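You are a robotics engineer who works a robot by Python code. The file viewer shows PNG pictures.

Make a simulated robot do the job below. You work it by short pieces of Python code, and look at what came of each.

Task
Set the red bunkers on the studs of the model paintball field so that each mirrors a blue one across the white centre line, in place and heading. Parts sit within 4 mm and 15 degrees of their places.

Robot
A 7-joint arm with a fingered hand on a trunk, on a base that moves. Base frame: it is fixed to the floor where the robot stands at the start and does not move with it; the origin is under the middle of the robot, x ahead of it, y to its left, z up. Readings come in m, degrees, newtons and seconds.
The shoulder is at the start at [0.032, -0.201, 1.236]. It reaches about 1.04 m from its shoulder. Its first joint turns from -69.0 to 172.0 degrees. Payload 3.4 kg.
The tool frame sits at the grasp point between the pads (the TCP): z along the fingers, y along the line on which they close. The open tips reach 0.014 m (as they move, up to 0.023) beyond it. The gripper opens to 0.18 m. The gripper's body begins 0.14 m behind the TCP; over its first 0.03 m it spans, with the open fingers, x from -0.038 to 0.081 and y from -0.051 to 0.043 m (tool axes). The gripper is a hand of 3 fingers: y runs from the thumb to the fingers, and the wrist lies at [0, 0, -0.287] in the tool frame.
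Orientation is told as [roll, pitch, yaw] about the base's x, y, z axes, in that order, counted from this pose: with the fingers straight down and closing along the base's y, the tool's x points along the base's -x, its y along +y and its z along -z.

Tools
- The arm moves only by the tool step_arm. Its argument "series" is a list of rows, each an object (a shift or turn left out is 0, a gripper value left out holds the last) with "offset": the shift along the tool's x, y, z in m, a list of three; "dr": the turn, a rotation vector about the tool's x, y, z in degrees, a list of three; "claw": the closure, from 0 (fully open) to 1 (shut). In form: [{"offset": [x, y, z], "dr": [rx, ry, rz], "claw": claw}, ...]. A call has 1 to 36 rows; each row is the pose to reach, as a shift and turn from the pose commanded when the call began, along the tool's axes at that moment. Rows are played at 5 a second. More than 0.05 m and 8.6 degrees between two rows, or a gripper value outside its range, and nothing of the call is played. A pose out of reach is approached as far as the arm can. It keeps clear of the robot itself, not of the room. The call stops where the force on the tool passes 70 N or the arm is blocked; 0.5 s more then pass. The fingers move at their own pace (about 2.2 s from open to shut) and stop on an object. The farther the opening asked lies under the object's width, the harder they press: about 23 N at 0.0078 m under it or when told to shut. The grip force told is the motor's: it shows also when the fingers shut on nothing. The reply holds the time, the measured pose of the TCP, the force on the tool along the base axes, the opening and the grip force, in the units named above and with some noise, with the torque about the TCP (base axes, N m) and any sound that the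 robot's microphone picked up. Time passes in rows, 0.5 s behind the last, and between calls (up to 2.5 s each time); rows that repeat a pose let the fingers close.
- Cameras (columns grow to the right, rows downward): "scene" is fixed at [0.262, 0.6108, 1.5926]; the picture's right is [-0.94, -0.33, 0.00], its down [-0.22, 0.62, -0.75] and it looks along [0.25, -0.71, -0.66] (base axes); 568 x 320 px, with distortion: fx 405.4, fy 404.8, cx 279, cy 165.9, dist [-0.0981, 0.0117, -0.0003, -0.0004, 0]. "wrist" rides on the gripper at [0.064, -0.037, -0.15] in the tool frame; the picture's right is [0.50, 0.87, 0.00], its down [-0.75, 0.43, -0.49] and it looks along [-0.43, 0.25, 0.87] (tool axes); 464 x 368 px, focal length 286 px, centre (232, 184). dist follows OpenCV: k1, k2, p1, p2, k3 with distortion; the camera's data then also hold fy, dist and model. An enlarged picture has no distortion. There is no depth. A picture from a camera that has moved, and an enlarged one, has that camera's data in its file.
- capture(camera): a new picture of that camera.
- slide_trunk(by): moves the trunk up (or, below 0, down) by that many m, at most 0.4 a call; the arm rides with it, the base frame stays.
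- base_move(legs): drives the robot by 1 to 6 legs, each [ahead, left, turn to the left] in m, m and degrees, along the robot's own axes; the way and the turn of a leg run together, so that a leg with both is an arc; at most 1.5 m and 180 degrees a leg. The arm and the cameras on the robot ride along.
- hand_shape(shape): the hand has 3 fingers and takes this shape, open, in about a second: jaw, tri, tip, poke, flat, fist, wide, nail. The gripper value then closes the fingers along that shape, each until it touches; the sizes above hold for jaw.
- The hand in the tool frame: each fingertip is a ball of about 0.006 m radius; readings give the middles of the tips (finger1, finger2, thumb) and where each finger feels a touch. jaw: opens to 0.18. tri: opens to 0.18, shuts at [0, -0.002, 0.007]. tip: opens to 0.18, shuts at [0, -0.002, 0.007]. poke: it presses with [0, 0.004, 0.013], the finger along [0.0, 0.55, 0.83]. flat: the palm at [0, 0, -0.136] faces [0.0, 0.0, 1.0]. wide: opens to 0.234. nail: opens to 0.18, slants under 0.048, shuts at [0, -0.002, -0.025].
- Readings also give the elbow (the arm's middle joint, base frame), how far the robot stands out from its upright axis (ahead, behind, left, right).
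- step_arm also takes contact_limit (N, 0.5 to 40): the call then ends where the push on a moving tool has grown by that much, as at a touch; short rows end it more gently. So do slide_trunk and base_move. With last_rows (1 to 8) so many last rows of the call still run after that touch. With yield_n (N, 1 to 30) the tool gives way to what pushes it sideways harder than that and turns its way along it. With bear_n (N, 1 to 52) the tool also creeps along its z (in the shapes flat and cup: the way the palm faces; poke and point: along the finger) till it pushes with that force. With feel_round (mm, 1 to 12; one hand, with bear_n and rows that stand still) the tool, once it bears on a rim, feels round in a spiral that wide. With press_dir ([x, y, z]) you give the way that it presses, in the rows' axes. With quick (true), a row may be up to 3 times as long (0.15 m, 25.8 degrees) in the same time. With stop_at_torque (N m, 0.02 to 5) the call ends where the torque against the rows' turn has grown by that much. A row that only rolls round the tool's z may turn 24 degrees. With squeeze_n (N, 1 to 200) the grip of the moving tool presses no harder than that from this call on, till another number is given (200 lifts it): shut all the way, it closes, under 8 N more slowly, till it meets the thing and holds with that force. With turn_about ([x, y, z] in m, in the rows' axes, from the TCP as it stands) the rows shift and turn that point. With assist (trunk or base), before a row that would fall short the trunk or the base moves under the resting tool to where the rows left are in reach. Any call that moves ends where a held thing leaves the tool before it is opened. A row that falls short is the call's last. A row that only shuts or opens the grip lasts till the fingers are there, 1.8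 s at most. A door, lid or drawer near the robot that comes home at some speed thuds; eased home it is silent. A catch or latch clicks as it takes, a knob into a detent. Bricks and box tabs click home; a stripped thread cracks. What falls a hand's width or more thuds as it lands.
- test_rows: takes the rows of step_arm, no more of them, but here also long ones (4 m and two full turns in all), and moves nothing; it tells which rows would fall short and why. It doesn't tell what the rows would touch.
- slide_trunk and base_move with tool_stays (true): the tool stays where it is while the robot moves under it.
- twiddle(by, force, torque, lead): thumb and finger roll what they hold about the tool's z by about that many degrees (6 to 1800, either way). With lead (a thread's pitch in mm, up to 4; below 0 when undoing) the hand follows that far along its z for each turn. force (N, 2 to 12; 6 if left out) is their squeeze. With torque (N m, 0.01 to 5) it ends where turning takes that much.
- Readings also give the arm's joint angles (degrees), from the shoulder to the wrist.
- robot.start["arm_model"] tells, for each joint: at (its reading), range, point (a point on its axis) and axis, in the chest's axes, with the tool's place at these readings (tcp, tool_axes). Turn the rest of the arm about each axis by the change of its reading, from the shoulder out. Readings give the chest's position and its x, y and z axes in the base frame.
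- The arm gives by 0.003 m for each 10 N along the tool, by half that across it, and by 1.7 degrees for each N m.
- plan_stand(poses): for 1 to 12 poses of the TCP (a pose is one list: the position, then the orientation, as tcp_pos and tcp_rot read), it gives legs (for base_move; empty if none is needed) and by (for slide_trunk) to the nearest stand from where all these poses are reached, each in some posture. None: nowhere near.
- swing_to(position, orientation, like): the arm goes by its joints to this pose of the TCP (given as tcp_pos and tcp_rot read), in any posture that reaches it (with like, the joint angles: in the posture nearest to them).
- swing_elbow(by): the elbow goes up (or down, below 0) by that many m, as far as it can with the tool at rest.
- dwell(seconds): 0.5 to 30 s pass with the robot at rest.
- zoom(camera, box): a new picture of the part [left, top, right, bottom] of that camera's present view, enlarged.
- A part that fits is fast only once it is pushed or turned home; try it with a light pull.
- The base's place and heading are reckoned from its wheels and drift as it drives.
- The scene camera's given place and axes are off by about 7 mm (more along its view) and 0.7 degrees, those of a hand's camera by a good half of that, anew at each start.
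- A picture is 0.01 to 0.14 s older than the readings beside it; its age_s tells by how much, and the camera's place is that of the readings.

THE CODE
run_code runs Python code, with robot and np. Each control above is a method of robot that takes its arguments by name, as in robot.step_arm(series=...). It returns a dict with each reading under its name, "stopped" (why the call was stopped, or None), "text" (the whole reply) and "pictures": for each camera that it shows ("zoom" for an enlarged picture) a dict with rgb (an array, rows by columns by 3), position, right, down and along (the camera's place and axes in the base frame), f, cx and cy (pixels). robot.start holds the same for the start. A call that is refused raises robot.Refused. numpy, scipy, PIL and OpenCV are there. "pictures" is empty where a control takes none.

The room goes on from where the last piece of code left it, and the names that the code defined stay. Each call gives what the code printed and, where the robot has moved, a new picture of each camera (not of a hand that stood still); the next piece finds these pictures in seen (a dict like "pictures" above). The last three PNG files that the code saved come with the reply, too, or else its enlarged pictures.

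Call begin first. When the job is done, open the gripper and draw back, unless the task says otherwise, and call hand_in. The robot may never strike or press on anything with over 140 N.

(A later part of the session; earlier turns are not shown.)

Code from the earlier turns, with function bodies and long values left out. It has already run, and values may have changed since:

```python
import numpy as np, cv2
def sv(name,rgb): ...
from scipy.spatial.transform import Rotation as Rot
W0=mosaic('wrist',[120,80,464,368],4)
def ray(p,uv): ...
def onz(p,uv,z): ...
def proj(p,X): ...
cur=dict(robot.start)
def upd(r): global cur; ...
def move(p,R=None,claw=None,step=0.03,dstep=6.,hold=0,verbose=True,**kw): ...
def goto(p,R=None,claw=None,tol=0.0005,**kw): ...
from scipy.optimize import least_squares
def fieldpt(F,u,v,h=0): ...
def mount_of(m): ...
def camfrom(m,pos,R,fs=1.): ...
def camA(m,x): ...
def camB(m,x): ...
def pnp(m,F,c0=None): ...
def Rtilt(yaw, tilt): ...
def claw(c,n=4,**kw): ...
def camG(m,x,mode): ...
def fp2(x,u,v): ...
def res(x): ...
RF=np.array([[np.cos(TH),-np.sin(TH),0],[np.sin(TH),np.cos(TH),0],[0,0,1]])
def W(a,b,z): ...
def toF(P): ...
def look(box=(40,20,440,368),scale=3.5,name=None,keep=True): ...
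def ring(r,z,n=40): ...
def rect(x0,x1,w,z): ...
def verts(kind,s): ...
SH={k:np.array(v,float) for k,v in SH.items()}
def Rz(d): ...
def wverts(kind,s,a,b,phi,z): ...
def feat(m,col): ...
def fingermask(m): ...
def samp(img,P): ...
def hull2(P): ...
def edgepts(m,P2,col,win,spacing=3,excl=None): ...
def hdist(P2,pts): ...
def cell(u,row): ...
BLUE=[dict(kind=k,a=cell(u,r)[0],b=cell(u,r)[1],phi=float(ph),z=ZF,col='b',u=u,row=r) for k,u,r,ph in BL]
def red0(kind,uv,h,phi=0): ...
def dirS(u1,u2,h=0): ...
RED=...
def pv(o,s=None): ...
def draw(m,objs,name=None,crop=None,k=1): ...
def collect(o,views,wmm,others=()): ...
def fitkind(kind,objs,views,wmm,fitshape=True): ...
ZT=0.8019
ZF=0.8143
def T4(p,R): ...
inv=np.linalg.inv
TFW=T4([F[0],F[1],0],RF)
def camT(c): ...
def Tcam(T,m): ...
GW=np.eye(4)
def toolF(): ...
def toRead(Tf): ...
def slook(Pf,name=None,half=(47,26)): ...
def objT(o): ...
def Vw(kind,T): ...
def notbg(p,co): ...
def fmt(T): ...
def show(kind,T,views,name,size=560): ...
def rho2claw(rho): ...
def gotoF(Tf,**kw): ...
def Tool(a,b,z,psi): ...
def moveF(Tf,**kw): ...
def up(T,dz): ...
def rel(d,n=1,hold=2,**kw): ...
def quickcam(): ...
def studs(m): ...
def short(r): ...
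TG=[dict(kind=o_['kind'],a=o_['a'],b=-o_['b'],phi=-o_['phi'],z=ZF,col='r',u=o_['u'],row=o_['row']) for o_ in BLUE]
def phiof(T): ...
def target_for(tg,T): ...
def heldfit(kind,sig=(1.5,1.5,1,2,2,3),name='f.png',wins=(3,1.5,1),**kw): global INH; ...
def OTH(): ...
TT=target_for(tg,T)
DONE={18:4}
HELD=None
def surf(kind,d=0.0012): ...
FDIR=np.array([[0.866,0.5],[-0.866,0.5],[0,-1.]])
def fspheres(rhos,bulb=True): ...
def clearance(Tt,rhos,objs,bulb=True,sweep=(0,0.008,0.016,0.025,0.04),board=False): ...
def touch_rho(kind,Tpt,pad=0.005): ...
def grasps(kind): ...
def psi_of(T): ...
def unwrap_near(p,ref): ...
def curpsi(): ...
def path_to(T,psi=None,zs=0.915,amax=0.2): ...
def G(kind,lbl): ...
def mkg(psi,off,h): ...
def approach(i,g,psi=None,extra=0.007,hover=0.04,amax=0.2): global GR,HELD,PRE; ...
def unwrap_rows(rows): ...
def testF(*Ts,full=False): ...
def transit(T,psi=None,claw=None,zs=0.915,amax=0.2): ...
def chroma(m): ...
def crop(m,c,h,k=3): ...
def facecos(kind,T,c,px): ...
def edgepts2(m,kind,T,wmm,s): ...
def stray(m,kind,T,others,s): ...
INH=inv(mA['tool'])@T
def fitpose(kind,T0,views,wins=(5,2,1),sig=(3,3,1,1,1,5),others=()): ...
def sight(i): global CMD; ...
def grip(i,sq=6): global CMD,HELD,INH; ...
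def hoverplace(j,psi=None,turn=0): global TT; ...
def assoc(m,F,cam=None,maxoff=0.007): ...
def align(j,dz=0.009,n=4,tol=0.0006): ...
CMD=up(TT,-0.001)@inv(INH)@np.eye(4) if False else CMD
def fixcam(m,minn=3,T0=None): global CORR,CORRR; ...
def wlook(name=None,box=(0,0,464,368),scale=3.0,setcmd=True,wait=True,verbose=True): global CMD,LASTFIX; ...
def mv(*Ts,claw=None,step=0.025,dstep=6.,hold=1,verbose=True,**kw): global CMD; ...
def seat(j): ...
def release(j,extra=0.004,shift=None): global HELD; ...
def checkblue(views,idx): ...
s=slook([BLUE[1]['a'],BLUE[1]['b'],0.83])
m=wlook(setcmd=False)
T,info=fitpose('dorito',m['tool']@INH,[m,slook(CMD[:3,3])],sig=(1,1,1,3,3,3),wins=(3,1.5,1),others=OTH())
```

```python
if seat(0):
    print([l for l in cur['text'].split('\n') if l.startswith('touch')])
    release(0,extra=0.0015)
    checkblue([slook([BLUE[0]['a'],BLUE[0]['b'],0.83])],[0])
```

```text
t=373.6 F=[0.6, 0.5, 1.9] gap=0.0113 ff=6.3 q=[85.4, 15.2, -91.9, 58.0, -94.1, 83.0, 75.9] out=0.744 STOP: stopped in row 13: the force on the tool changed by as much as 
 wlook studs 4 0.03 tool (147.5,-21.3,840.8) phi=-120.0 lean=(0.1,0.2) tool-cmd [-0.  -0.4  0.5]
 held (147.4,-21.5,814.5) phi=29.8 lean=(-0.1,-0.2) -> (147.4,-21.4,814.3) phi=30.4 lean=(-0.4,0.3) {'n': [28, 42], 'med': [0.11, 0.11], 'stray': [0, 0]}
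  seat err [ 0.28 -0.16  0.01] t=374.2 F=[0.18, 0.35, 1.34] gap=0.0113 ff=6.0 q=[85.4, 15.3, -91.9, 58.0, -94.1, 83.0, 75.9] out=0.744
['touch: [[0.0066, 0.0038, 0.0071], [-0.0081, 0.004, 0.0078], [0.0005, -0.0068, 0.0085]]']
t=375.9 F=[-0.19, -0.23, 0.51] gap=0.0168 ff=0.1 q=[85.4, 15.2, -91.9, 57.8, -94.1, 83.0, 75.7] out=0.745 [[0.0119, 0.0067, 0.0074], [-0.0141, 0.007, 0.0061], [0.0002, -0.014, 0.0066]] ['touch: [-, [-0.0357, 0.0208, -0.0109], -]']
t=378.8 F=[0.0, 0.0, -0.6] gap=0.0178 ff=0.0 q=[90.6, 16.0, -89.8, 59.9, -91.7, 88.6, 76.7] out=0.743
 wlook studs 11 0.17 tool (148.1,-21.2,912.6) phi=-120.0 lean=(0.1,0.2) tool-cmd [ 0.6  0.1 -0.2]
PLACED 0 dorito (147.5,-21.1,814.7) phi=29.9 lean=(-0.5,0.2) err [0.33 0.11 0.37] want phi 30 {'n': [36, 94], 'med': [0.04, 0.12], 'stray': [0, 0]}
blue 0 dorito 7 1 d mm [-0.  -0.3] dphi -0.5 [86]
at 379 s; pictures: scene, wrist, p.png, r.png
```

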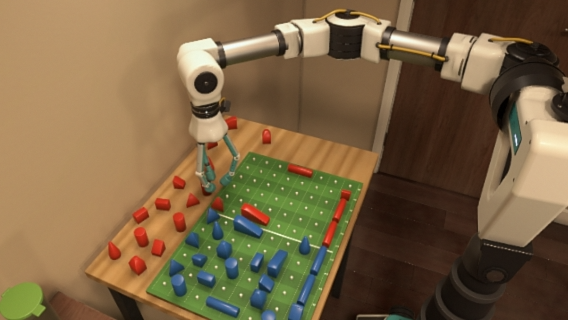

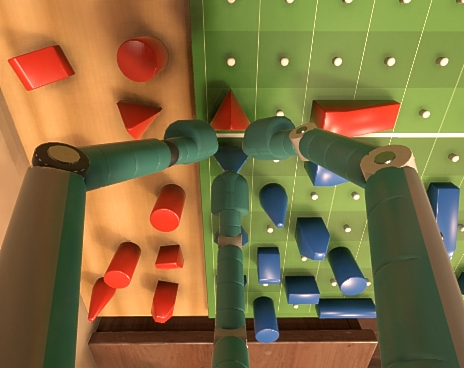

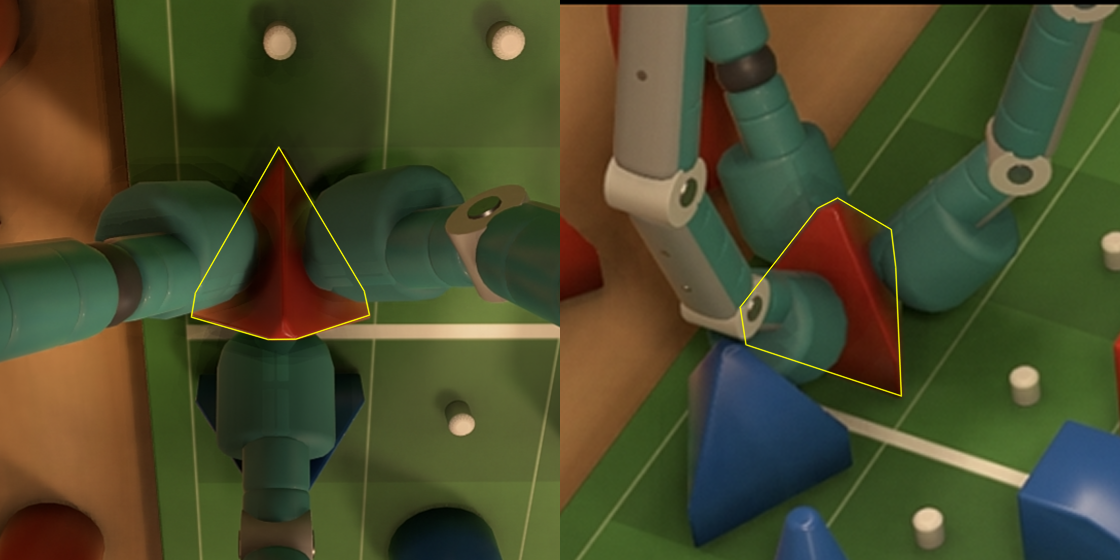

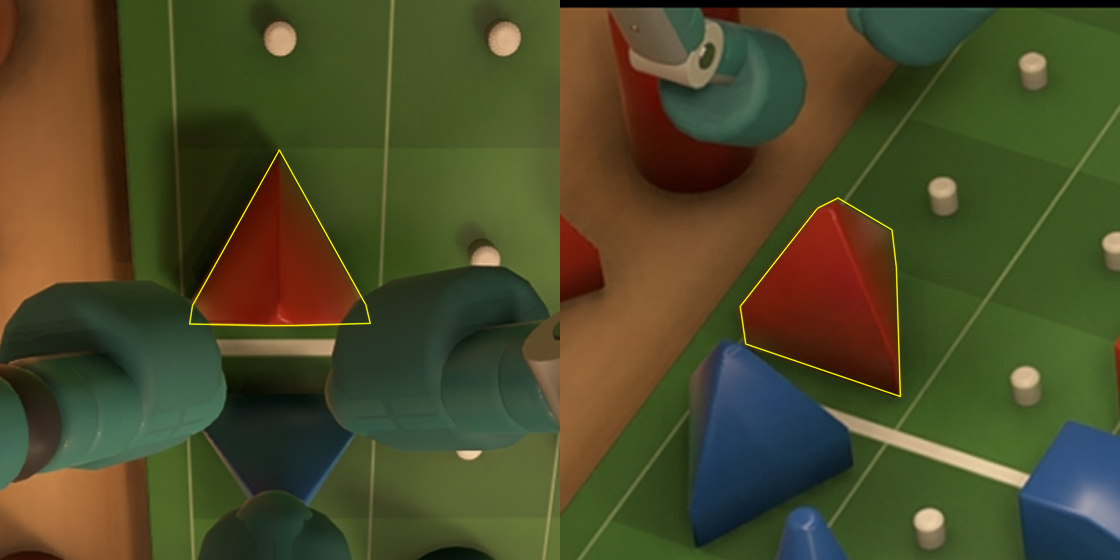

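```python
def fspheres(rhos,bulb=True):
    out=[]
    for d,rho in zip(FDIR,rhos):
        B=np.array([0.0232,-0.139]); E=np.array([rho,0.007]); L1,L2=0.0728,0.0901; D=np.linalg.norm(E-B); u=(E-B)/D
        x=(L1*L1-L2*L2+D*D)/(2*D); K=B+u*x+np.array([u[1],-u[0]])*np.sqrt(max(L1*L1-x*x,0))
        ax=(K-E)/L2; nrm=np.array([-ax[1],ax[0]])
        S=[(E+ax*t,0.0062) for t in np.arange(0,0.09,0.005)]+[(K,0.009)]
        if bulb: S+=[(E+ax*t+nrm*0.005,0.011) for t in (0.005,0.01,0.015,0.019)]
        out+=[[q[0]*d[0],q[0]*d[1],q[1],r] for q,r in S]
    return np.array(out)
AWALL=0.362
def wallgap():
    x,y,h=cur['robot x, y, heading']; B=inv(TFW)@GW@T4([x,y,0],Rz(h))
    w=inv(B)@CMD@np.array([0,0,-0.287,1]); t=inv(B)@CMD[:,3]
    return round(AWALL-max((B@np.array([cur['stands out'][0],yy,1,1]))[0] for yy in (w[1]-0.08,w[1]+0.08)),4)
def bestpsi(kind,T,gs,objs,extra,board=False):
    out=[]
    for l,g in gs:
        rr=[touch_rho(kind,g).max()+extra]*3; c=clearance(T@g,rr,objs,board=board); out.append((round(float(c[0])*1000,1),l,round(psi_of(T@g)[0]),c[1]))
    return sorted(out,key=lambda x:-x[0])
gs=[(p,mkg(p,(0,0),18)) for p in range(0,120,10)]
RED[9]['phi']=0;RED[18]['phi']=0
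for i in (11,15,16): RED[i]['phi']=0
print(bestpsi('cone',objT(TG[2]),gs,BLUE+RED,0.003)[:5])
print(bestpsi('cone',objT(RED[9]),gs,BLUE+[q for q in RED if q is not RED[9]],0.009,True)[:5])
approach(9,mkg(20,(0,0),18),psi=20,extra=0.009); print('wall gap',wallgap())
grip(9)
hoverplace(2,psi=100,turn=80)
```

```text
[(4.9, 100, 100, ('b', 'cone', 1, 1)), (4.6, 110, 110, ('r', 'snake', 0, 1.5)), (2.0, 0, 0, ('r', 'snake', 0, 1.5)), (0.6, 90, 90, ('b', 'cone', 1, 1)), (0.2, 10, 10, ('r', 'snake', 0, 1.5))]
[(30.0, 0, 0, None), (30.0, 10, 10, None), (30.0, 50, 50, None), (30.0, 60, 60, None), (30.0, 70, 70, None)]
pick 9 cone psi 20 rho [16.8 16.8 16.8] clear (np.float64(0.02968565065025516), 'board') (0.03, None)
t=382.5 F=[0.3, 0.2, -0.3] gap=0.0393 ff=0.0 q=[90.9, 16.0, -89.1, 33.6, -91.8, 88.9, 90.2] out=0.805
t=384.5 F=[-0.7, -0.1, -0.1] gap=0.0393 ff=0.0 q=[87.3, 14.9, -89.5, 31.0, -92.4, 85.1, 88.9] out=0.807
 wlook studs 0 None tool (252.8,-150.0,867.1) phi=-159.9 lean=(0.0,-0.0) tool-cmd [0.5 0.3 0.2]
 seen (wrist only) (252.3,-150.3,801.9) phi=0.0 lean=(0.0,0.0) -> (252.2,-149.5,801.9) phi=-0.0 lean=(0.0,-0.0) {'n': [24], 'med': [0.06], 'stray': [1]}
wall gap 0.0421
t=388.1 F=[0.9, -0.5, 0.2] gap=0.0393 ff=0.0 q=[84.2, 13.6, -89.8, 28.3, -92.8, 82.0, 87.6] out=0.807
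t=390.5 F=[-0.05, -0.08, 0.17] gap=0.0194 ff=5.6 q=[84.2, 13.6, -89.8, 28.2, -92.8, 82.0, 87.5] out=0.807 [[0.0139, 0.0089, 0.0069], [-0.014, 0.0072, 0.0059], [0.0002, -0.0153, 0.0072]] ['touch: [[0.011, 0.0067, 0.0078], [-0.0097, 0.0068, 0.0075], [0.0001, -0.0114, 0.0083]]']
 wlook studs 0 None tool (252.1,-150.5,827.1) phi=-159.9 lean=(0.0,-0.1) tool-cmd [-0.2 -0.2  0.2]
 gripped (252.3,-150.3,801.9) phi=0.0 lean=(0.0,0.0) -> (252.0,-150.2,802.1) phi=0.0 lean=(-0.1,0.2) {'n': [29], 'med': [0.03], 'stray': [0]}
t=392.6 F=[0.5, 0.5, 0.1] gap=0.0197 ff=5.6 q=[87.1, 15.1, -89.5, 31.5, -92.5, 84.9, 89.2] out=0.807
[[0.015, 0.0082, 0.0072], [-0.0125, 0.0089, 0.0056], [0.0002, -0.0153, 0.0072]]
place 2 cone 1 1 psi 100 clear (np.float64(0.00435417631657492), ('b', 'cone', 1, 1)) (np.float64(0.010323513575899414), ('b', 'cone', 1, 1))
t=396.8 F=[0.8, 0.0, -1.2] gap=0.0196 ff=5.9 q=[89.9, 27.3, -90.0, 111.2, -92.4, 89.8, 76.7] out=0.506
t=397.7 F=[-1.1, 0.3, -0.3] gap=0.0186 ff=6.0 q=[89.1, 27.3, -92.1, 110.9, -94.0, 87.7, 76.5] out=0.506
 wlook studs 15 0.22 tool (-105.4,-21.7,895.4) phi=-80.0 lean=(-0.4,0.3) tool-cmd [-1.  -0.7  1.1]
 held (-106.0,-21.7,870.4) phi=80.0 lean=(0.3,-0.4) -> (-107.2,-22.4,870.6) phi=80.0 lean=(1.4,0.8) {'n': [18, 60], 'med': [0.04, 0.11], 'stray': [0, 0]}
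t=400.7 F=[0.3, 0.0, -0.2] gap=0.0186 ff=5.8 q=[85.5, 27.4, -94.8, 111.0, -100.3, 84.3, 77.2] out=0.5
 wlook studs 8 0.38 tool (-103.6,-21.0,847.0) phi=-80.0 lean=(1.4,0.9) tool-cmd [ 0.1 -0.1 -1.1]
 held (-104.6,-21.4,822.2) phi=80.0 lean=(-0.3,0.3) -> (-104.5,-21.6,822.2) phi=80.0 lean=(-0.3,0.1) {'n': [19, 38], 'med': [0.05, 0.02], 'stray': [0, 0]}
  err [ 0.33 -0.41  7.94] 0
at 402 s; pictures: scene, wrist, a.png, g.png, h.png
```

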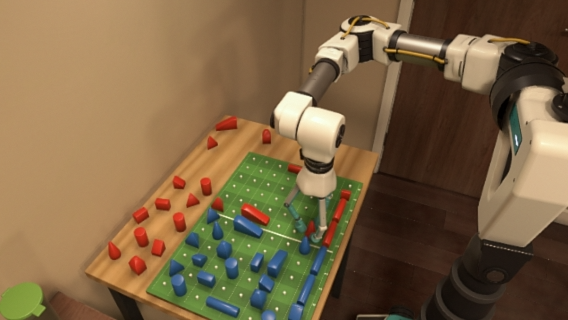

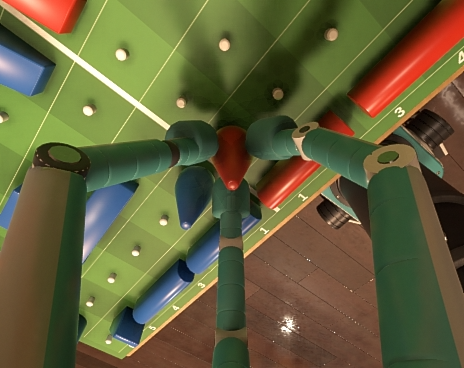

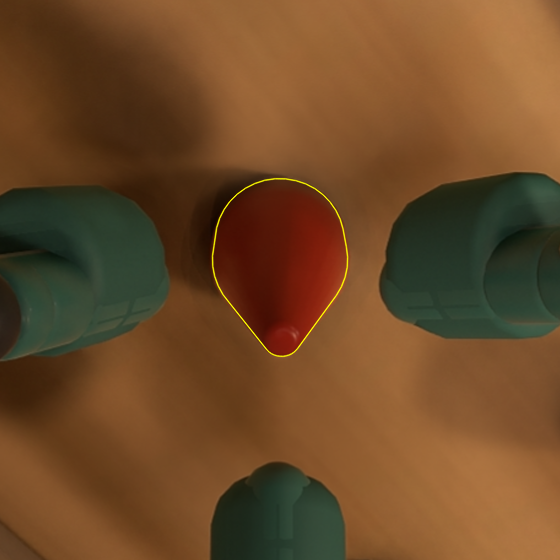

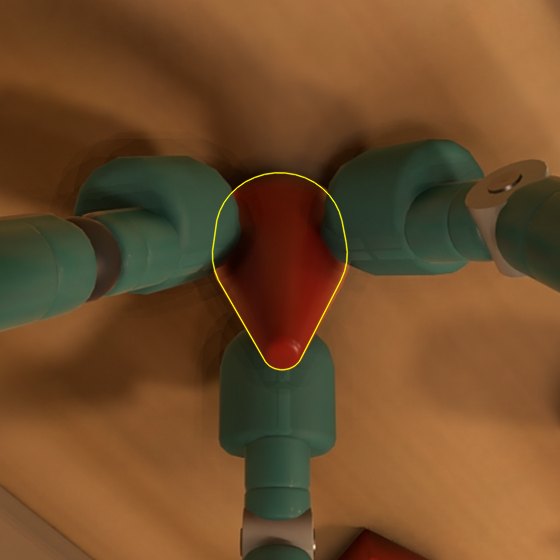

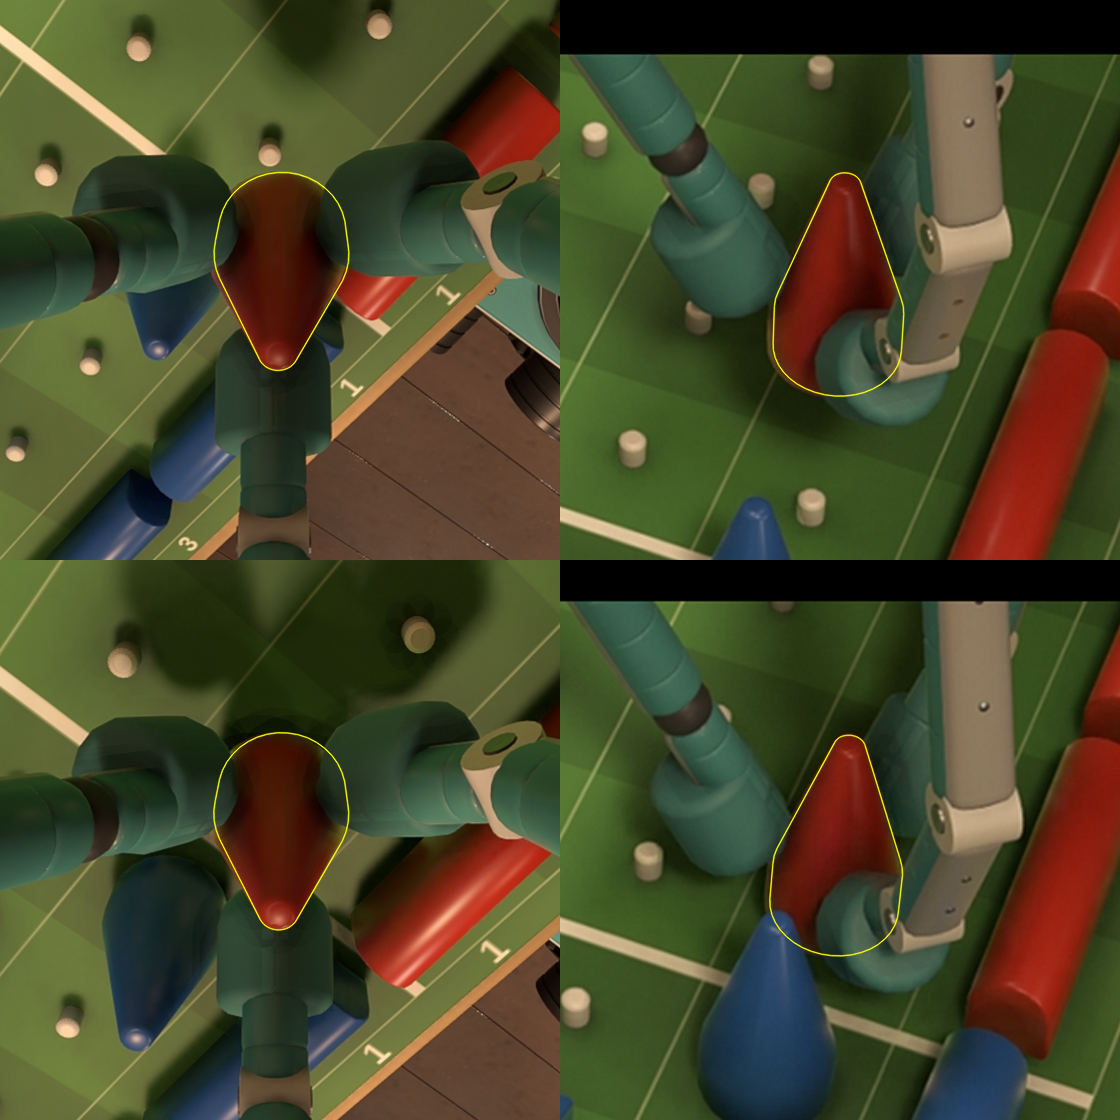

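```python
Tn=CMD.copy(); Tn[:2,3]+=[-0.0006,0.0003]; mv(Tn,verbose=False)
if seat(2): release(2,extra=0.003)
```

```text
t=404.6 F=[-0.1, -0.7, 1.6] gap=0.0196 ff=5.7 q=[84.5, 27.0, -95.4, 110.5, -101.4, 83.7, 77.3] out=0.498
 wlook studs 6 0.18 tool (-104.2,-20.3,838.0) phi=-80.0 lean=(1.5,0.9) tool-cmd [0.  0.3 1. ]
 held (-105.0,-21.0,813.3) phi=80.0 lean=(-0.4,0.1) -> (-105.1,-20.5,814.0) phi=80.0 lean=(0.7,-0.7) {'n': [28, 40], 'med': [0.11, 0.06], 'stray': [0, 0]}
  seat err [-0.23  0.68 -0.34] t=405.1 F=[-1.11, -0.86, 2.38] gap=0.0196 ff=5.6 q=[84.5, 27.0, -95.4, 110.5, -101.5, 83.7, 77.3] out=0.498
t=406.9 F=[-0.43, -0.17, 0.56] gap=0.0301 ff=0.0 q=[84.5, 27.1, -95.5, 110.6, -101.6, 83.6, 77.3] out=0.498 [[0.0195, 0.0112, 0.0069], [-0.0186, 0.0118, 0.0073], [-0.0004, -0.021, 0.007]] []
t=409.7 F=[-0.1, 0.6, -0.4] gap=0.0301 ff=0.0 q=[89.8, 27.5, -90.5, 112.4, -94.5, 88.8, 77.8] out=0.498
 wlook studs 14 0.25 tool (-104.3,-20.5,909.9) phi=-80.0 lean=(1.4,0.8) tool-cmd [-0.2 -0.1 -0.1]
PLACED 2 cone (-104.3,-21.0,814.0) phi=80.1 lean=(-0.3,-0.1) err [ 0.53  0.25 -0.26] want phi 80 {'n': [8, 60], 'med': [0.07, 0.07], 'stray': [0, 0]}
at 410 s; pictures: scene, wrist, p.png, r.png
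```

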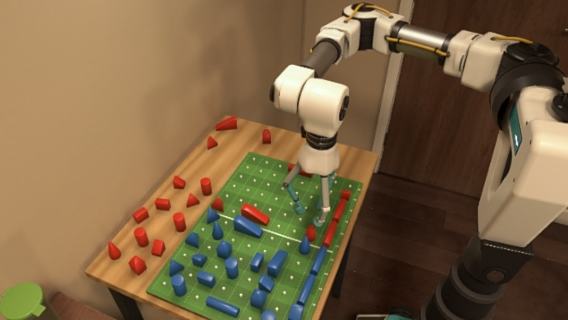

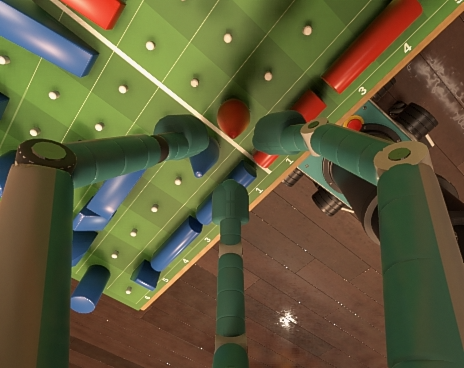

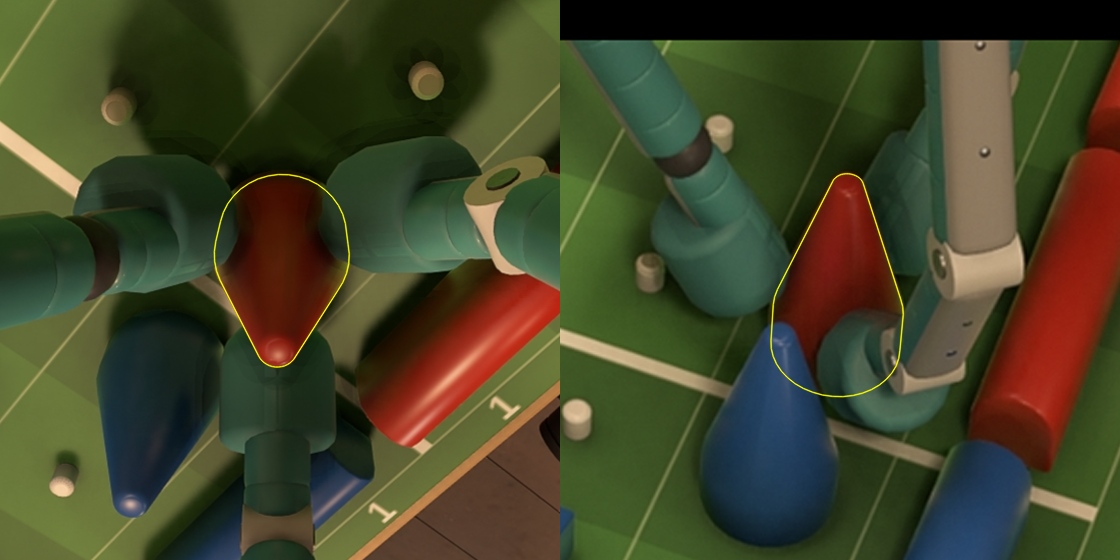

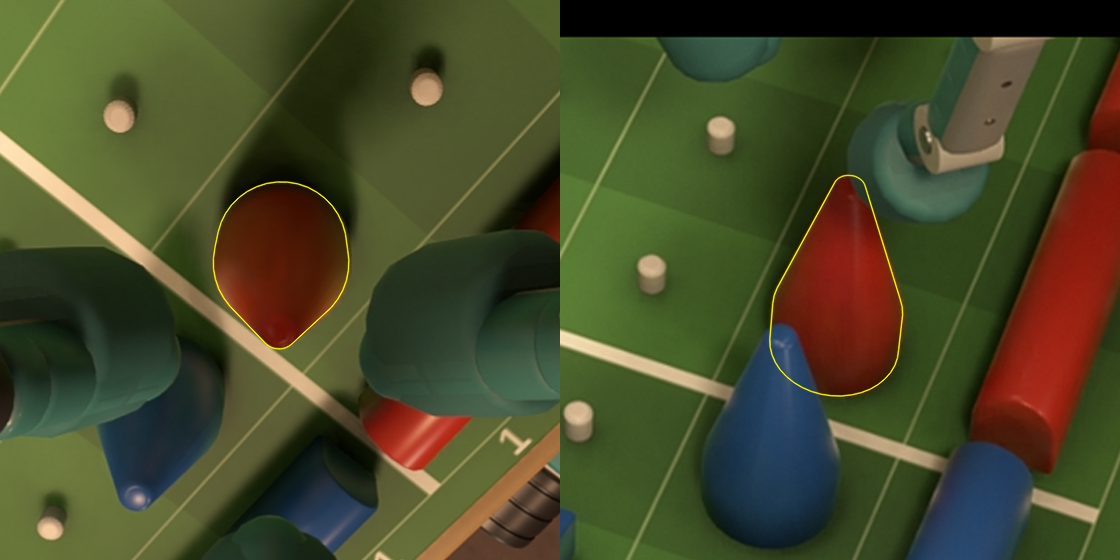

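```python
gs=[(p,mkg(p,(0,0),28)) for p in range(0,120,10)]
print(bestpsi('can',objT(TG[19]),gs,BLUE+RED,0.004)[:5])
print(bestpsi('can',objT(RED[11]),gs,BLUE+[q for q in RED if q is not RED[11]],0.008,True)[:5])
approach(11,mkg(10,(0,0),28),psi=10,extra=0.008); print('wall gap',wallgap())
grip(11)
hoverplace(19,psi=50,turn=40)
```

```text
[(27.2, 40, 40, ('r', 'wedge', 0, 5)), (26.5, 50, 50, ('r', 'wedge', 0, 5)), (22.9, 30, 30, ('r', 'wedge', 0, 5)), (21.8, 60, 60, ('r', 'wedge', 0, 5)), (18.8, 20, 20, ('r', 'wedge', 0, 5))]
[(13.4, 90, 90, 'board'), (10.6, 80, 80, 'board'), (10.6, 100, 100, 'board'), (8.7, 110, 110, 'board'), (7.8, 0, 0, 'board')]
pick 11 can psi 10 rho [18.6 18.6 18.6] clear (np.float64(0.007415873543827455), 'board') (np.float64(0.011178689765982953), 'board')
t=414.0 F=[0.2, -0.2, -1.1] gap=0.0413 ff=0.1 q=[90.2, 13.0, -87.8, 42.3, -92.9, 89.5, 111.9] out=0.791
t=415.2 F=[-0.4, -0.3, -0.5] gap=0.0413 ff=0.0 q=[87.5, 12.5, -88.5, 41.3, -93.8, 86.5, 111.3] out=0.792
 wlook studs 3 0.14 tool (214.9,-65.7,874.4) phi=-169.7 lean=(0.0,0.0) tool-cmd [ 2.3  1.  -2.5]
 seen (wrist only) (212.7,-66.8,801.9) phi=0.0 lean=(0.0,0.0) -> (212.6,-66.8,802.0) phi=0.0 lean=(0.0,-0.0) {'n': [84], 'med': [0.05], 'stray': [0]}
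wall gap 0.0617
t=418.7 F=[0.0, -0.1, -0.5] gap=0.0413 ff=0.2 q=[84.5, 12.3, -89.2, 40.5, -94.6, 83.5, 111.4] out=0.791
t=422.0 F=[-0.13, -0.2, 0.02] gap=0.0249 ff=5.7 q=[84.6, 12.6, -89.2, 41.0, -94.6, 83.5, 111.7] out=0.79 [[0.0165, 0.0081, 0.0068], [-0.0155, 0.0099, 0.007], [0.0003, -0.0169, 0.007]] ['touch: [[0.0115, 0.0074, 0.0067], [-0.0125, 0.0081, 0.0065], [0.0012, -0.0132, 0.0067]]']
 wlook studs 3 0.16 tool (211.3,-67.3,835.8) phi=-170.2 lean=(-0.0,0.1) tool-cmd [-1.3 -0.6 -1.1]
 gripped (212.7,-66.8,801.9) phi=0.0 lean=(0.0,0.0) -> (212.6,-65.8,801.0) phi=-0.2 lean=(0.2,0.2) {'n': [70], 'med': [0.16], 'stray': [1]}
t=424.1 F=[-0.1, -0.5, -0.6] gap=0.0253 ff=6.0 q=[87.4, 13.3, -88.5, 42.8, -93.8, 86.5, 112.6] out=0.79
[[0.0143, 0.0099, 0.0075], [-0.0168, 0.0082, 0.0068], [0.0003, -0.0169, 0.007]]
place 19 can 1 6 psi 50 clear (np.float64(0.027032678804002393), ('r', 'wedge', 0, 5)) (0.03, None)
t=427.7 F=[0.0, 0.4, 0.1] gap=0.0239 ff=5.8 q=[89.5, 62.8, -89.0, 123.5, -92.1, 89.4, 103.8] out=0.492
t=428.3 F=[-0.9, -0.7, -0.8] gap=0.0238 ff=5.7 q=[88.4, 62.6, -89.5, 123.4, -93.3, 88.5, 103.9] out=0.492
 wlook studs 21 0.24 tool (-107.8,-232.5,906.3) phi=-130.4 lean=(-0.3,0.1) tool-cmd [-2.9  0.8  2.2]
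 held (-107.9,-230.5,871.5) phi=39.6 lean=(0.3,0.2) -> (-107.9,-231.4,873.0) phi=39.5 lean=(0.6,-0.2) {'n': [52, 100], 'med': [0.09, 0.05], 'stray': [0, 0]}
t=431.2 F=[-0.4, -0.5, -0.1] gap=0.0238 ff=6.0 q=[84.0, 62.1, -92.6, 122.3, -99.3, 83.4, 103.5] out=0.491
 wlook studs 19 0.16 tool (-105.3,-232.5,856.3) phi=-129.8 lean=(0.5,0.3) tool-cmd [-0.2 -0.2 -0.3]
 held (-105.0,-231.3,823.0) phi=40.1 lean=(-0.2,-0.3) -> (-104.9,-231.5,823.2) phi=40.1 lean=(-0.3,-0.2) {'n': [51, 64], 'med': [0.07, 0.04], 'stray': [0, 0]}
  err [-0.03 -0.27  8.95] 0
at 433 s; pictures: scene, wrist, a.png, g.png, h.png
```

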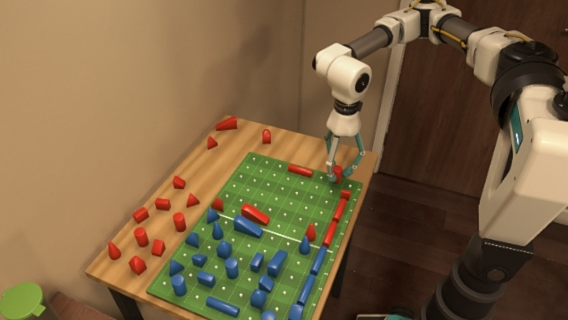

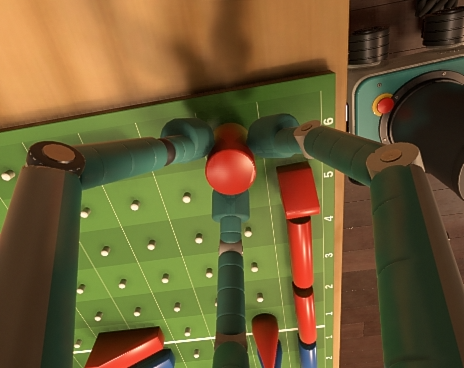

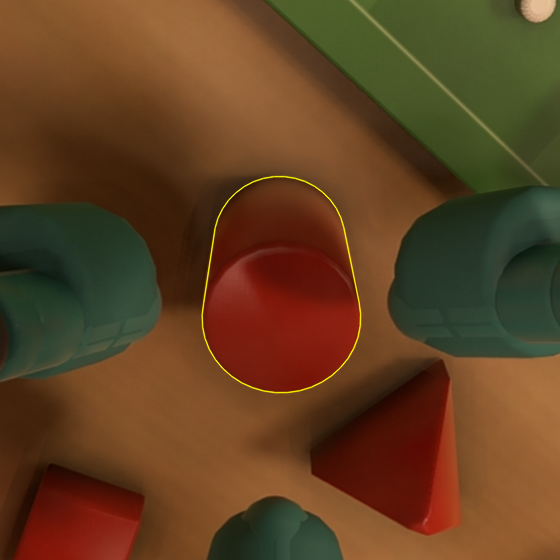

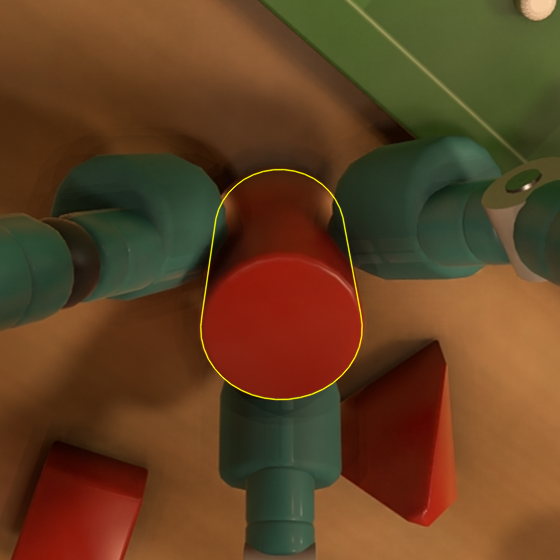

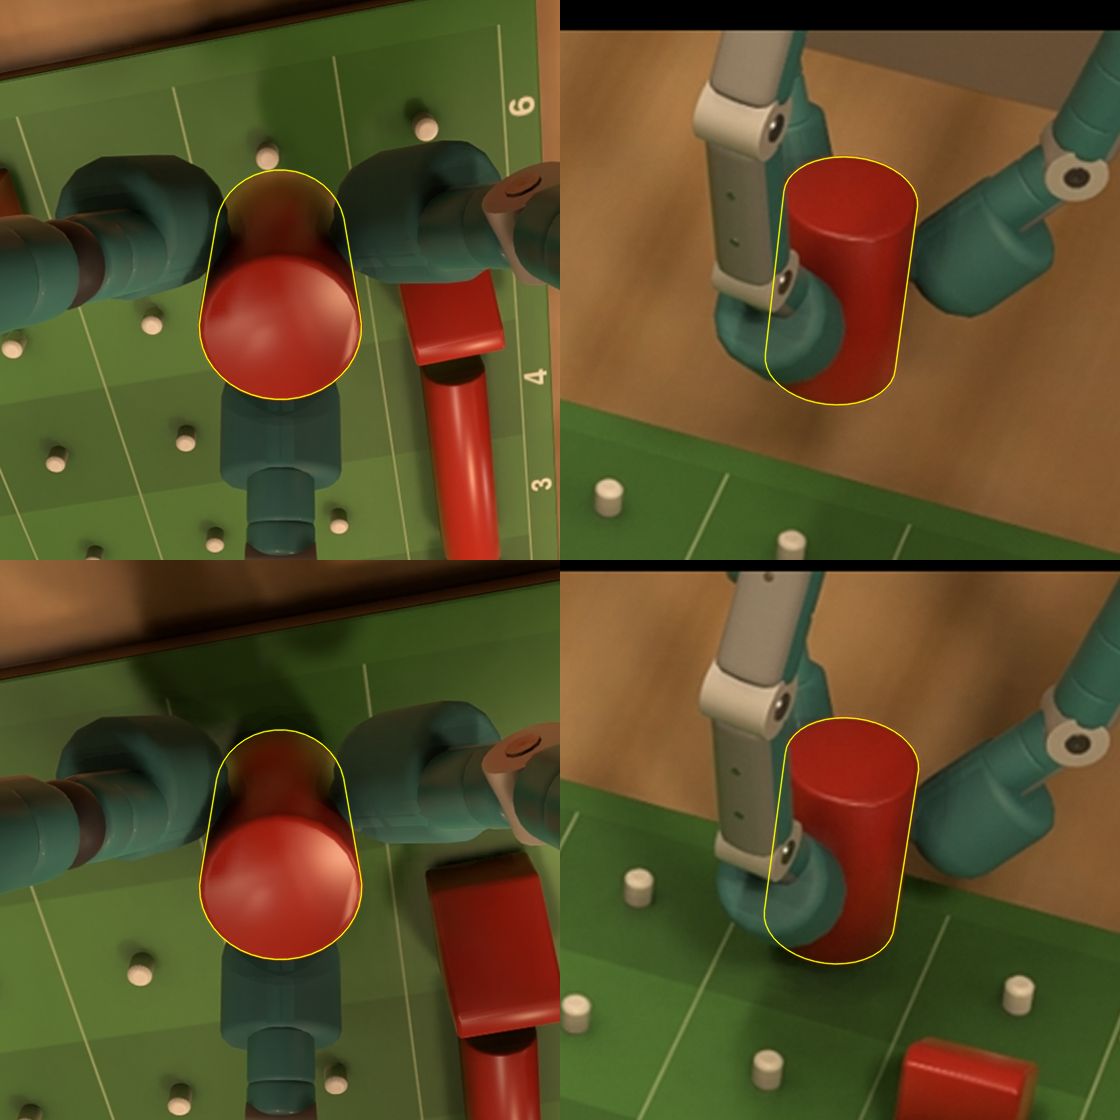

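```python
def tilted(i,g,tau):
    """lean the grasp about the ball-plane centre, top away from the wall"""
    T=objT(RED[i])@g; c=(T@[0,0,0.007,1])[:3]; R=Rot.from_euler('y',-tau,degrees=True).as_matrix()
    return inv(objT(RED[i]))@T4(c+R@(T[:3,3]-c),R@T[:3,:3])
def fingerwall(T,rho):
    S=fspheres([rho]*3); S=np.r_[S,[[0,0,-0.155,0.052],[0,0,-0.19,0.05],[0.07,-0.04,-0.17,0.035]]]
    P=S[:,:3]@T[:3,:3].T+T[:3,3]; return round(AWALL-(P[:,0]+S[:,3]).max(),4)
def approach(i,g,psi=None,extra=0.007,hover=0.04,amax=0.2):
    global GR,PRE,HELD
    o=RED[i]; GR=g; Tg=objT(o)@g; rh=touch_rho(o['kind'],g); PRE=rh.max()+extra
    oth=[q for q in RED+BLUE if q is not o]; c=clearance(Tg,[PRE]*3,oth,board=True); fw=fingerwall(Tg,PRE)
    print('pick',i,o['kind'],'psi',round(psi_of(Tg)[0]),'rho',np.round(rh*1000,1),'clear',c,'model wall gap',fw,'ball heights',np.round((np.c_[FDIR*PRE,[0.007]*3,[1]*3]@g.T)[:,2]*1000,1))
    if c[0]<0.002 or fw<0.005: raise RuntimeError('too tight')
    H=up(Tg,hover)
    if Tg[0,3]>0.24:
        H1=H.copy(); H1[0,3]-=0.045; H1[2,3]=0.915; H2=H.copy(); H2[2,3]=0.915
        transit(H1,psi,claw=rho2claw(PRE),amax=amax); w=wallgap(); print(' wall gap 45 mm short of it',w)
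        t=testF(H2,H,Tg)
        if w<0.047 or 'every' not in t: raise RuntimeError('wall or reach '+t)
        r=mv(H2,step=0.01,contact_limit=4); print(' wall gap',wallgap())
        if r['stopped']: raise RuntimeError('touched')
    else: transit(H,psi,claw=rho2claw(PRE),amax=amax)
    mv(H,step=0.015)
    return sight(i)
if seat(19):
    release(19,extra=0.004)
    approach(7,tilted(7,mkg(30,(0,0),17),12),psi=1,extra=0.008); print(wallgap())
```

```text
t=435.1 F=[0.4, -0.8, 2.1] gap=0.0246 ff=5.8 q=[82.8, 61.9, -93.0, 121.9, -100.7, 82.3, 103.5] out=0.492
 wlook studs 15 0.1 tool (-104.9,-231.9,846.5) phi=-129.9 lean=(0.6,0.2) tool-cmd [0.4 0.6 1.2]
 held (-104.5,-230.8,813.5) phi=40.0 lean=(-0.3,-0.2) -> (-104.5,-230.9,814.2) phi=40.0 lean=(-0.7,-0.0) {'n': [53, 69], 'med': [0.06, 0.04], 'stray': [0, 0]}
  seat err [ 0.32  0.29 -0.05] t=435.7 F=[0.1, -0.46, 2.24] gap=0.0247 ff=5.6 q=[82.7, 61.8, -93.0, 121.8, -100.7, 82.3, 103.4] out=0.492
t=437.2 F=[-0.5, -0.26, 1.13] gap=0.0352 ff=0.0 q=[82.7, 61.9, -93.1, 121.7, -100.8, 82.2, 103.4] out=0.492 [[0.0196, 0.0125, 0.0068], [-0.0207, 0.0125, 0.0075], [-0.0002, -0.023, 0.0068]] []
t=440.4 F=[0.3, 0.1, 0.3] gap=0.0352 ff=0.0 q=[90.3, 62.6, -89.9, 123.6, -92.5, 88.7, 103.6] out=0.49
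 wlook studs 26 0.22 tool (-104.6,-231.6,917.1) phi=-129.8 lean=(0.6,0.3) tool-cmd [ 0.3  0.3 -1.5]
PLACED 19 can (-105.1,-231.0,814.2) phi=40.0 lean=(0.1,0.0) err [-0.2   0.19 -0.07] want phi 40 {'n': [72, 119], 'med': [0.04, 0.06], 'stray': [0, 0]}
pick 7 dorito psi 1 rho [15.2 13.4 14. ] clear (0.03, None) model wall gap 0.0149 ball heights [12.8 21.1 17.1]
t=444.4 F=[0.3, 0.2, -0.5] gap=0.0355 ff=0.0 q=[89.6, 34.9, -86.5, 56.3, -98.3, 79.5, 112.8] out=0.801
 wall gap 45 mm short of it 0.0428
Traceback (most recent call last):
  File "code56", line 28, in <module>
    approach(7,tilted(7,mkg(30,(0,0),17),12),psi=1,extra=0.008); print(wallgap())
    ~~~~~~~~^^^^^^^^^^^^^^^^^^^^^^^^^^^^^^^^^^^^^^^^^^^^^^^^^^^
  File "code56", line 20, in approach
    if w<0.047 or 'every' not in t: raise RuntimeError('wall or reach '+t)
                                    ^^^^^^^^^^^^^^^^^^^^^^^^^^^^^^^^^^^^^^
RuntimeError: wall or reach every row is in reach
at 444 s; pictures: scene, wrist, p.png, r.png
```

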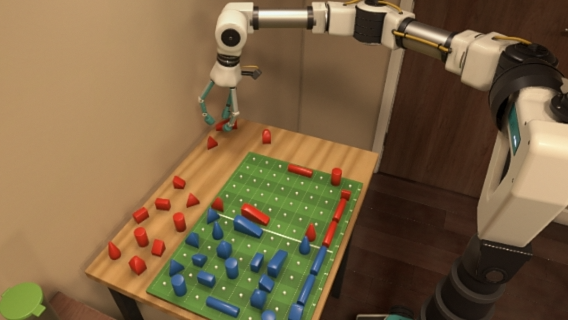

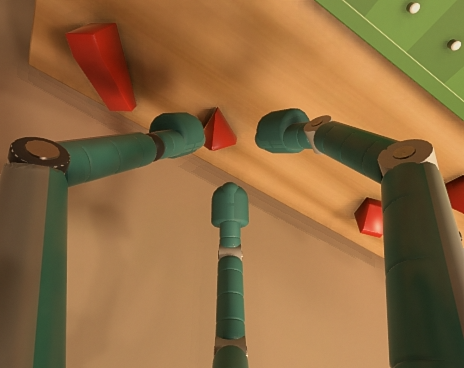

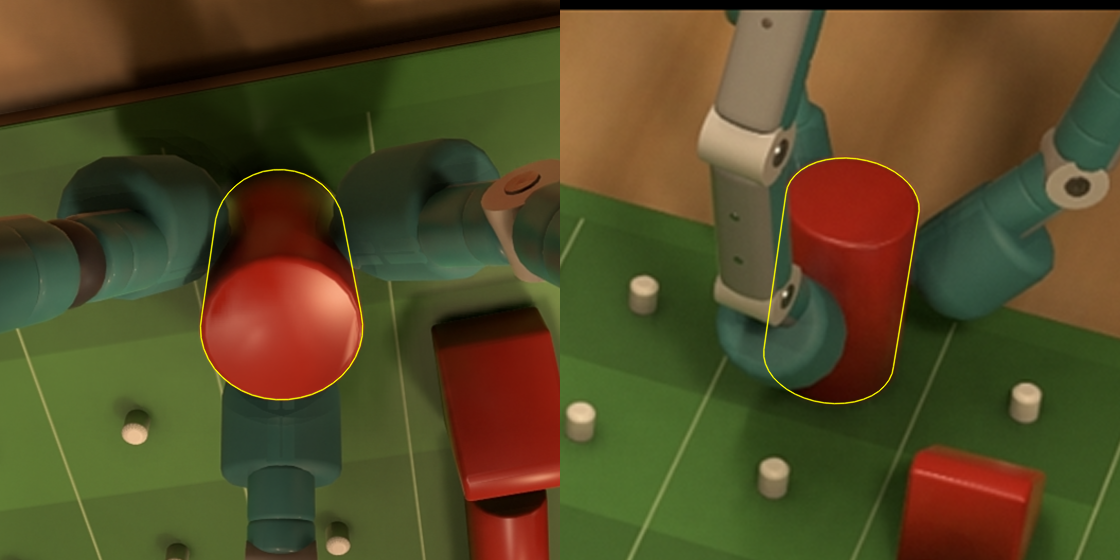

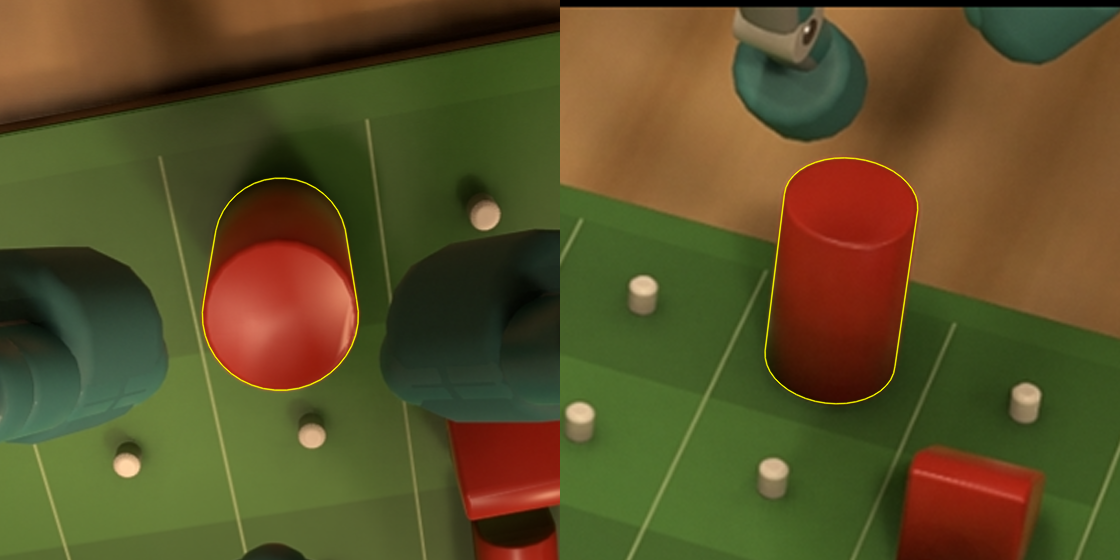

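```python
mv(Tool(0.20,-0.30,0.93,-10)); m0=wlook()
mv(Tool(0.24,-0.44,0.93,-25)); m=wlook('w.png'); MWALL=m
```

```text
t=445.8 F=[-0.6, 0.6, 0.0] gap=0.0355 ff=0.0 q=[90.9, 38.9, -86.2, 55.8, -93.1, 91.5, 119.8] out=0.76
 wlook studs 7 0.13 tool (201.2,-299.6,928.8) phi=169.9 lean=(0.0,-0.3) tool-cmd [ 1.2  0.4 -1.2]
t=448.0 F=[-0.8, 0.0, 0.5] gap=0.0355 ff=0.1 q=[91.6, 37.0, -85.5, 28.6, -93.8, 91.1, 109.1] out=0.794
 wlook studs 0 None tool (239.9,-439.7,929.8) phi=155.1 lean=(-0.0,0.1) tool-cmd [-0.1  0.3 -0.2]
at 448 s; pictures: scene, wrist, w.png
```

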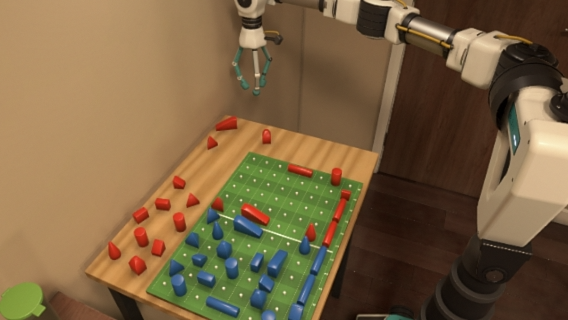

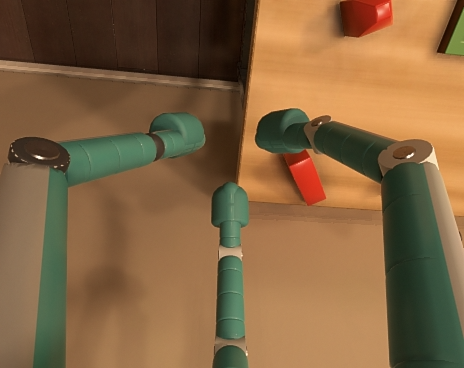

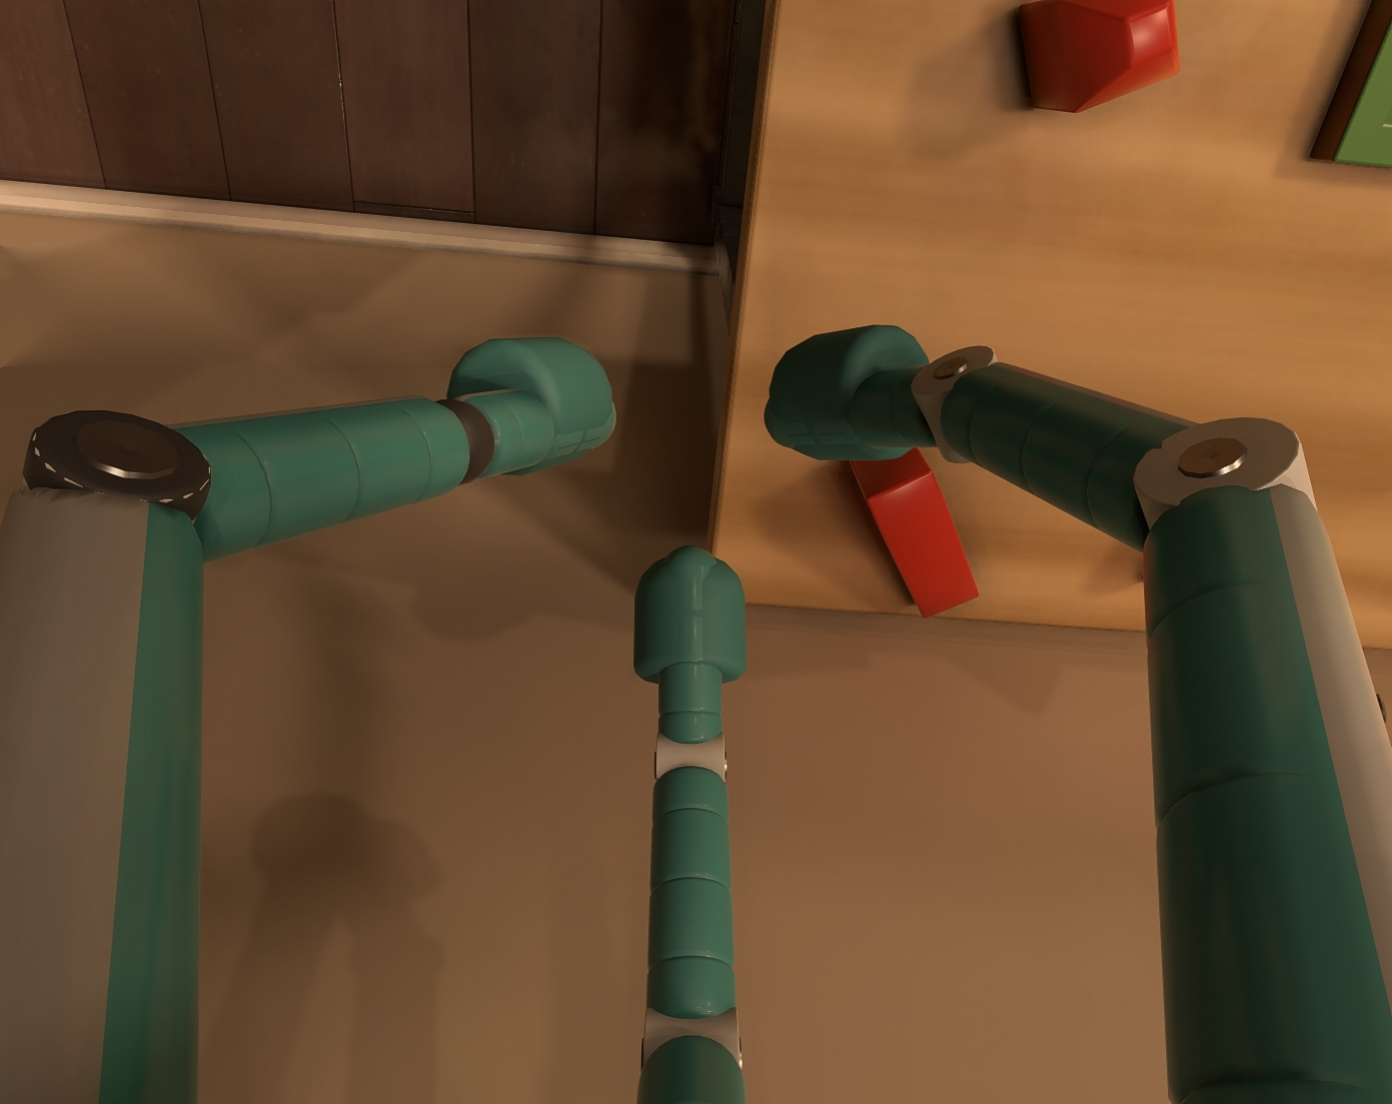

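```python
def az(c,uv):
    o,d=ray(c,uv); return toF(o)[[0,2]],(d@RF)[[0,2]]
def isect(A,B):
    t=np.linalg.solve(np.c_[A[1],-B[1]],B[0]-A[0]); return A[0]+A[1]*t[0]
c=MWALL['cam']
print(MWALL['rgb'][200:250:2,400].tolist())
for uv in [(0,179),(350,211),(700,244)]: print('foot',toF(onz(c,uv,0)))
for a_,b_ in [((0,210),(0,238)),((350,241),(255,372)),((690,272),(385,442))]: print('top/wall',isect(az(c,a_),az(W0['cam'],b_)))
print('foot both',isect(az(c,(350,211)),az(W0['cam'],(270,322))))
print('table edge',toF(onz(c,(800,608),ZT)),toF(onz(c,(1130,632),ZT)))
sv('c1.png',cv2.resize(MWALL['rgb'][170:290,250:490],None,fx=5,fy=5,interpolation=cv2.INTER_CUBIC))
```

```text
[[55, 33, 20], [53, 32, 20], [47, 27, 16], [37, 21, 12], [40, 24, 14], [42, 26, 16], [46, 30, 20], [43, 29, 19], [43, 26, 13], [112, 88, 66], [121, 92, 67], [133, 102, 75], [140, 107, 78], [142, 108, 79], [144, 110, 80], [144, 109, 79], [164, 129, 95], [163, 128, 93], [163, 129, 93], [163, 129, 94], [149, 115, 84], [130, 99, 72], [117, 88, 64], [115, 88, 65], [107, 77, 52]]
foot [ 0.3577 -1.2201  0.    ]
foot [ 0.3571 -0.825   0.    ]
foot [ 0.3575 -0.412   0.    ]
top/wall [0.3716 0.0998]
top/wall [0.3723 0.0921]
top/wall [0.3723 0.0918]
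foot both [ 0.3578 -0.004 ]
table edge [ 0.3486 -0.387   0.8019] [ 0.349  -0.255   0.8019]
at 448 s; pictures: c1.png
```

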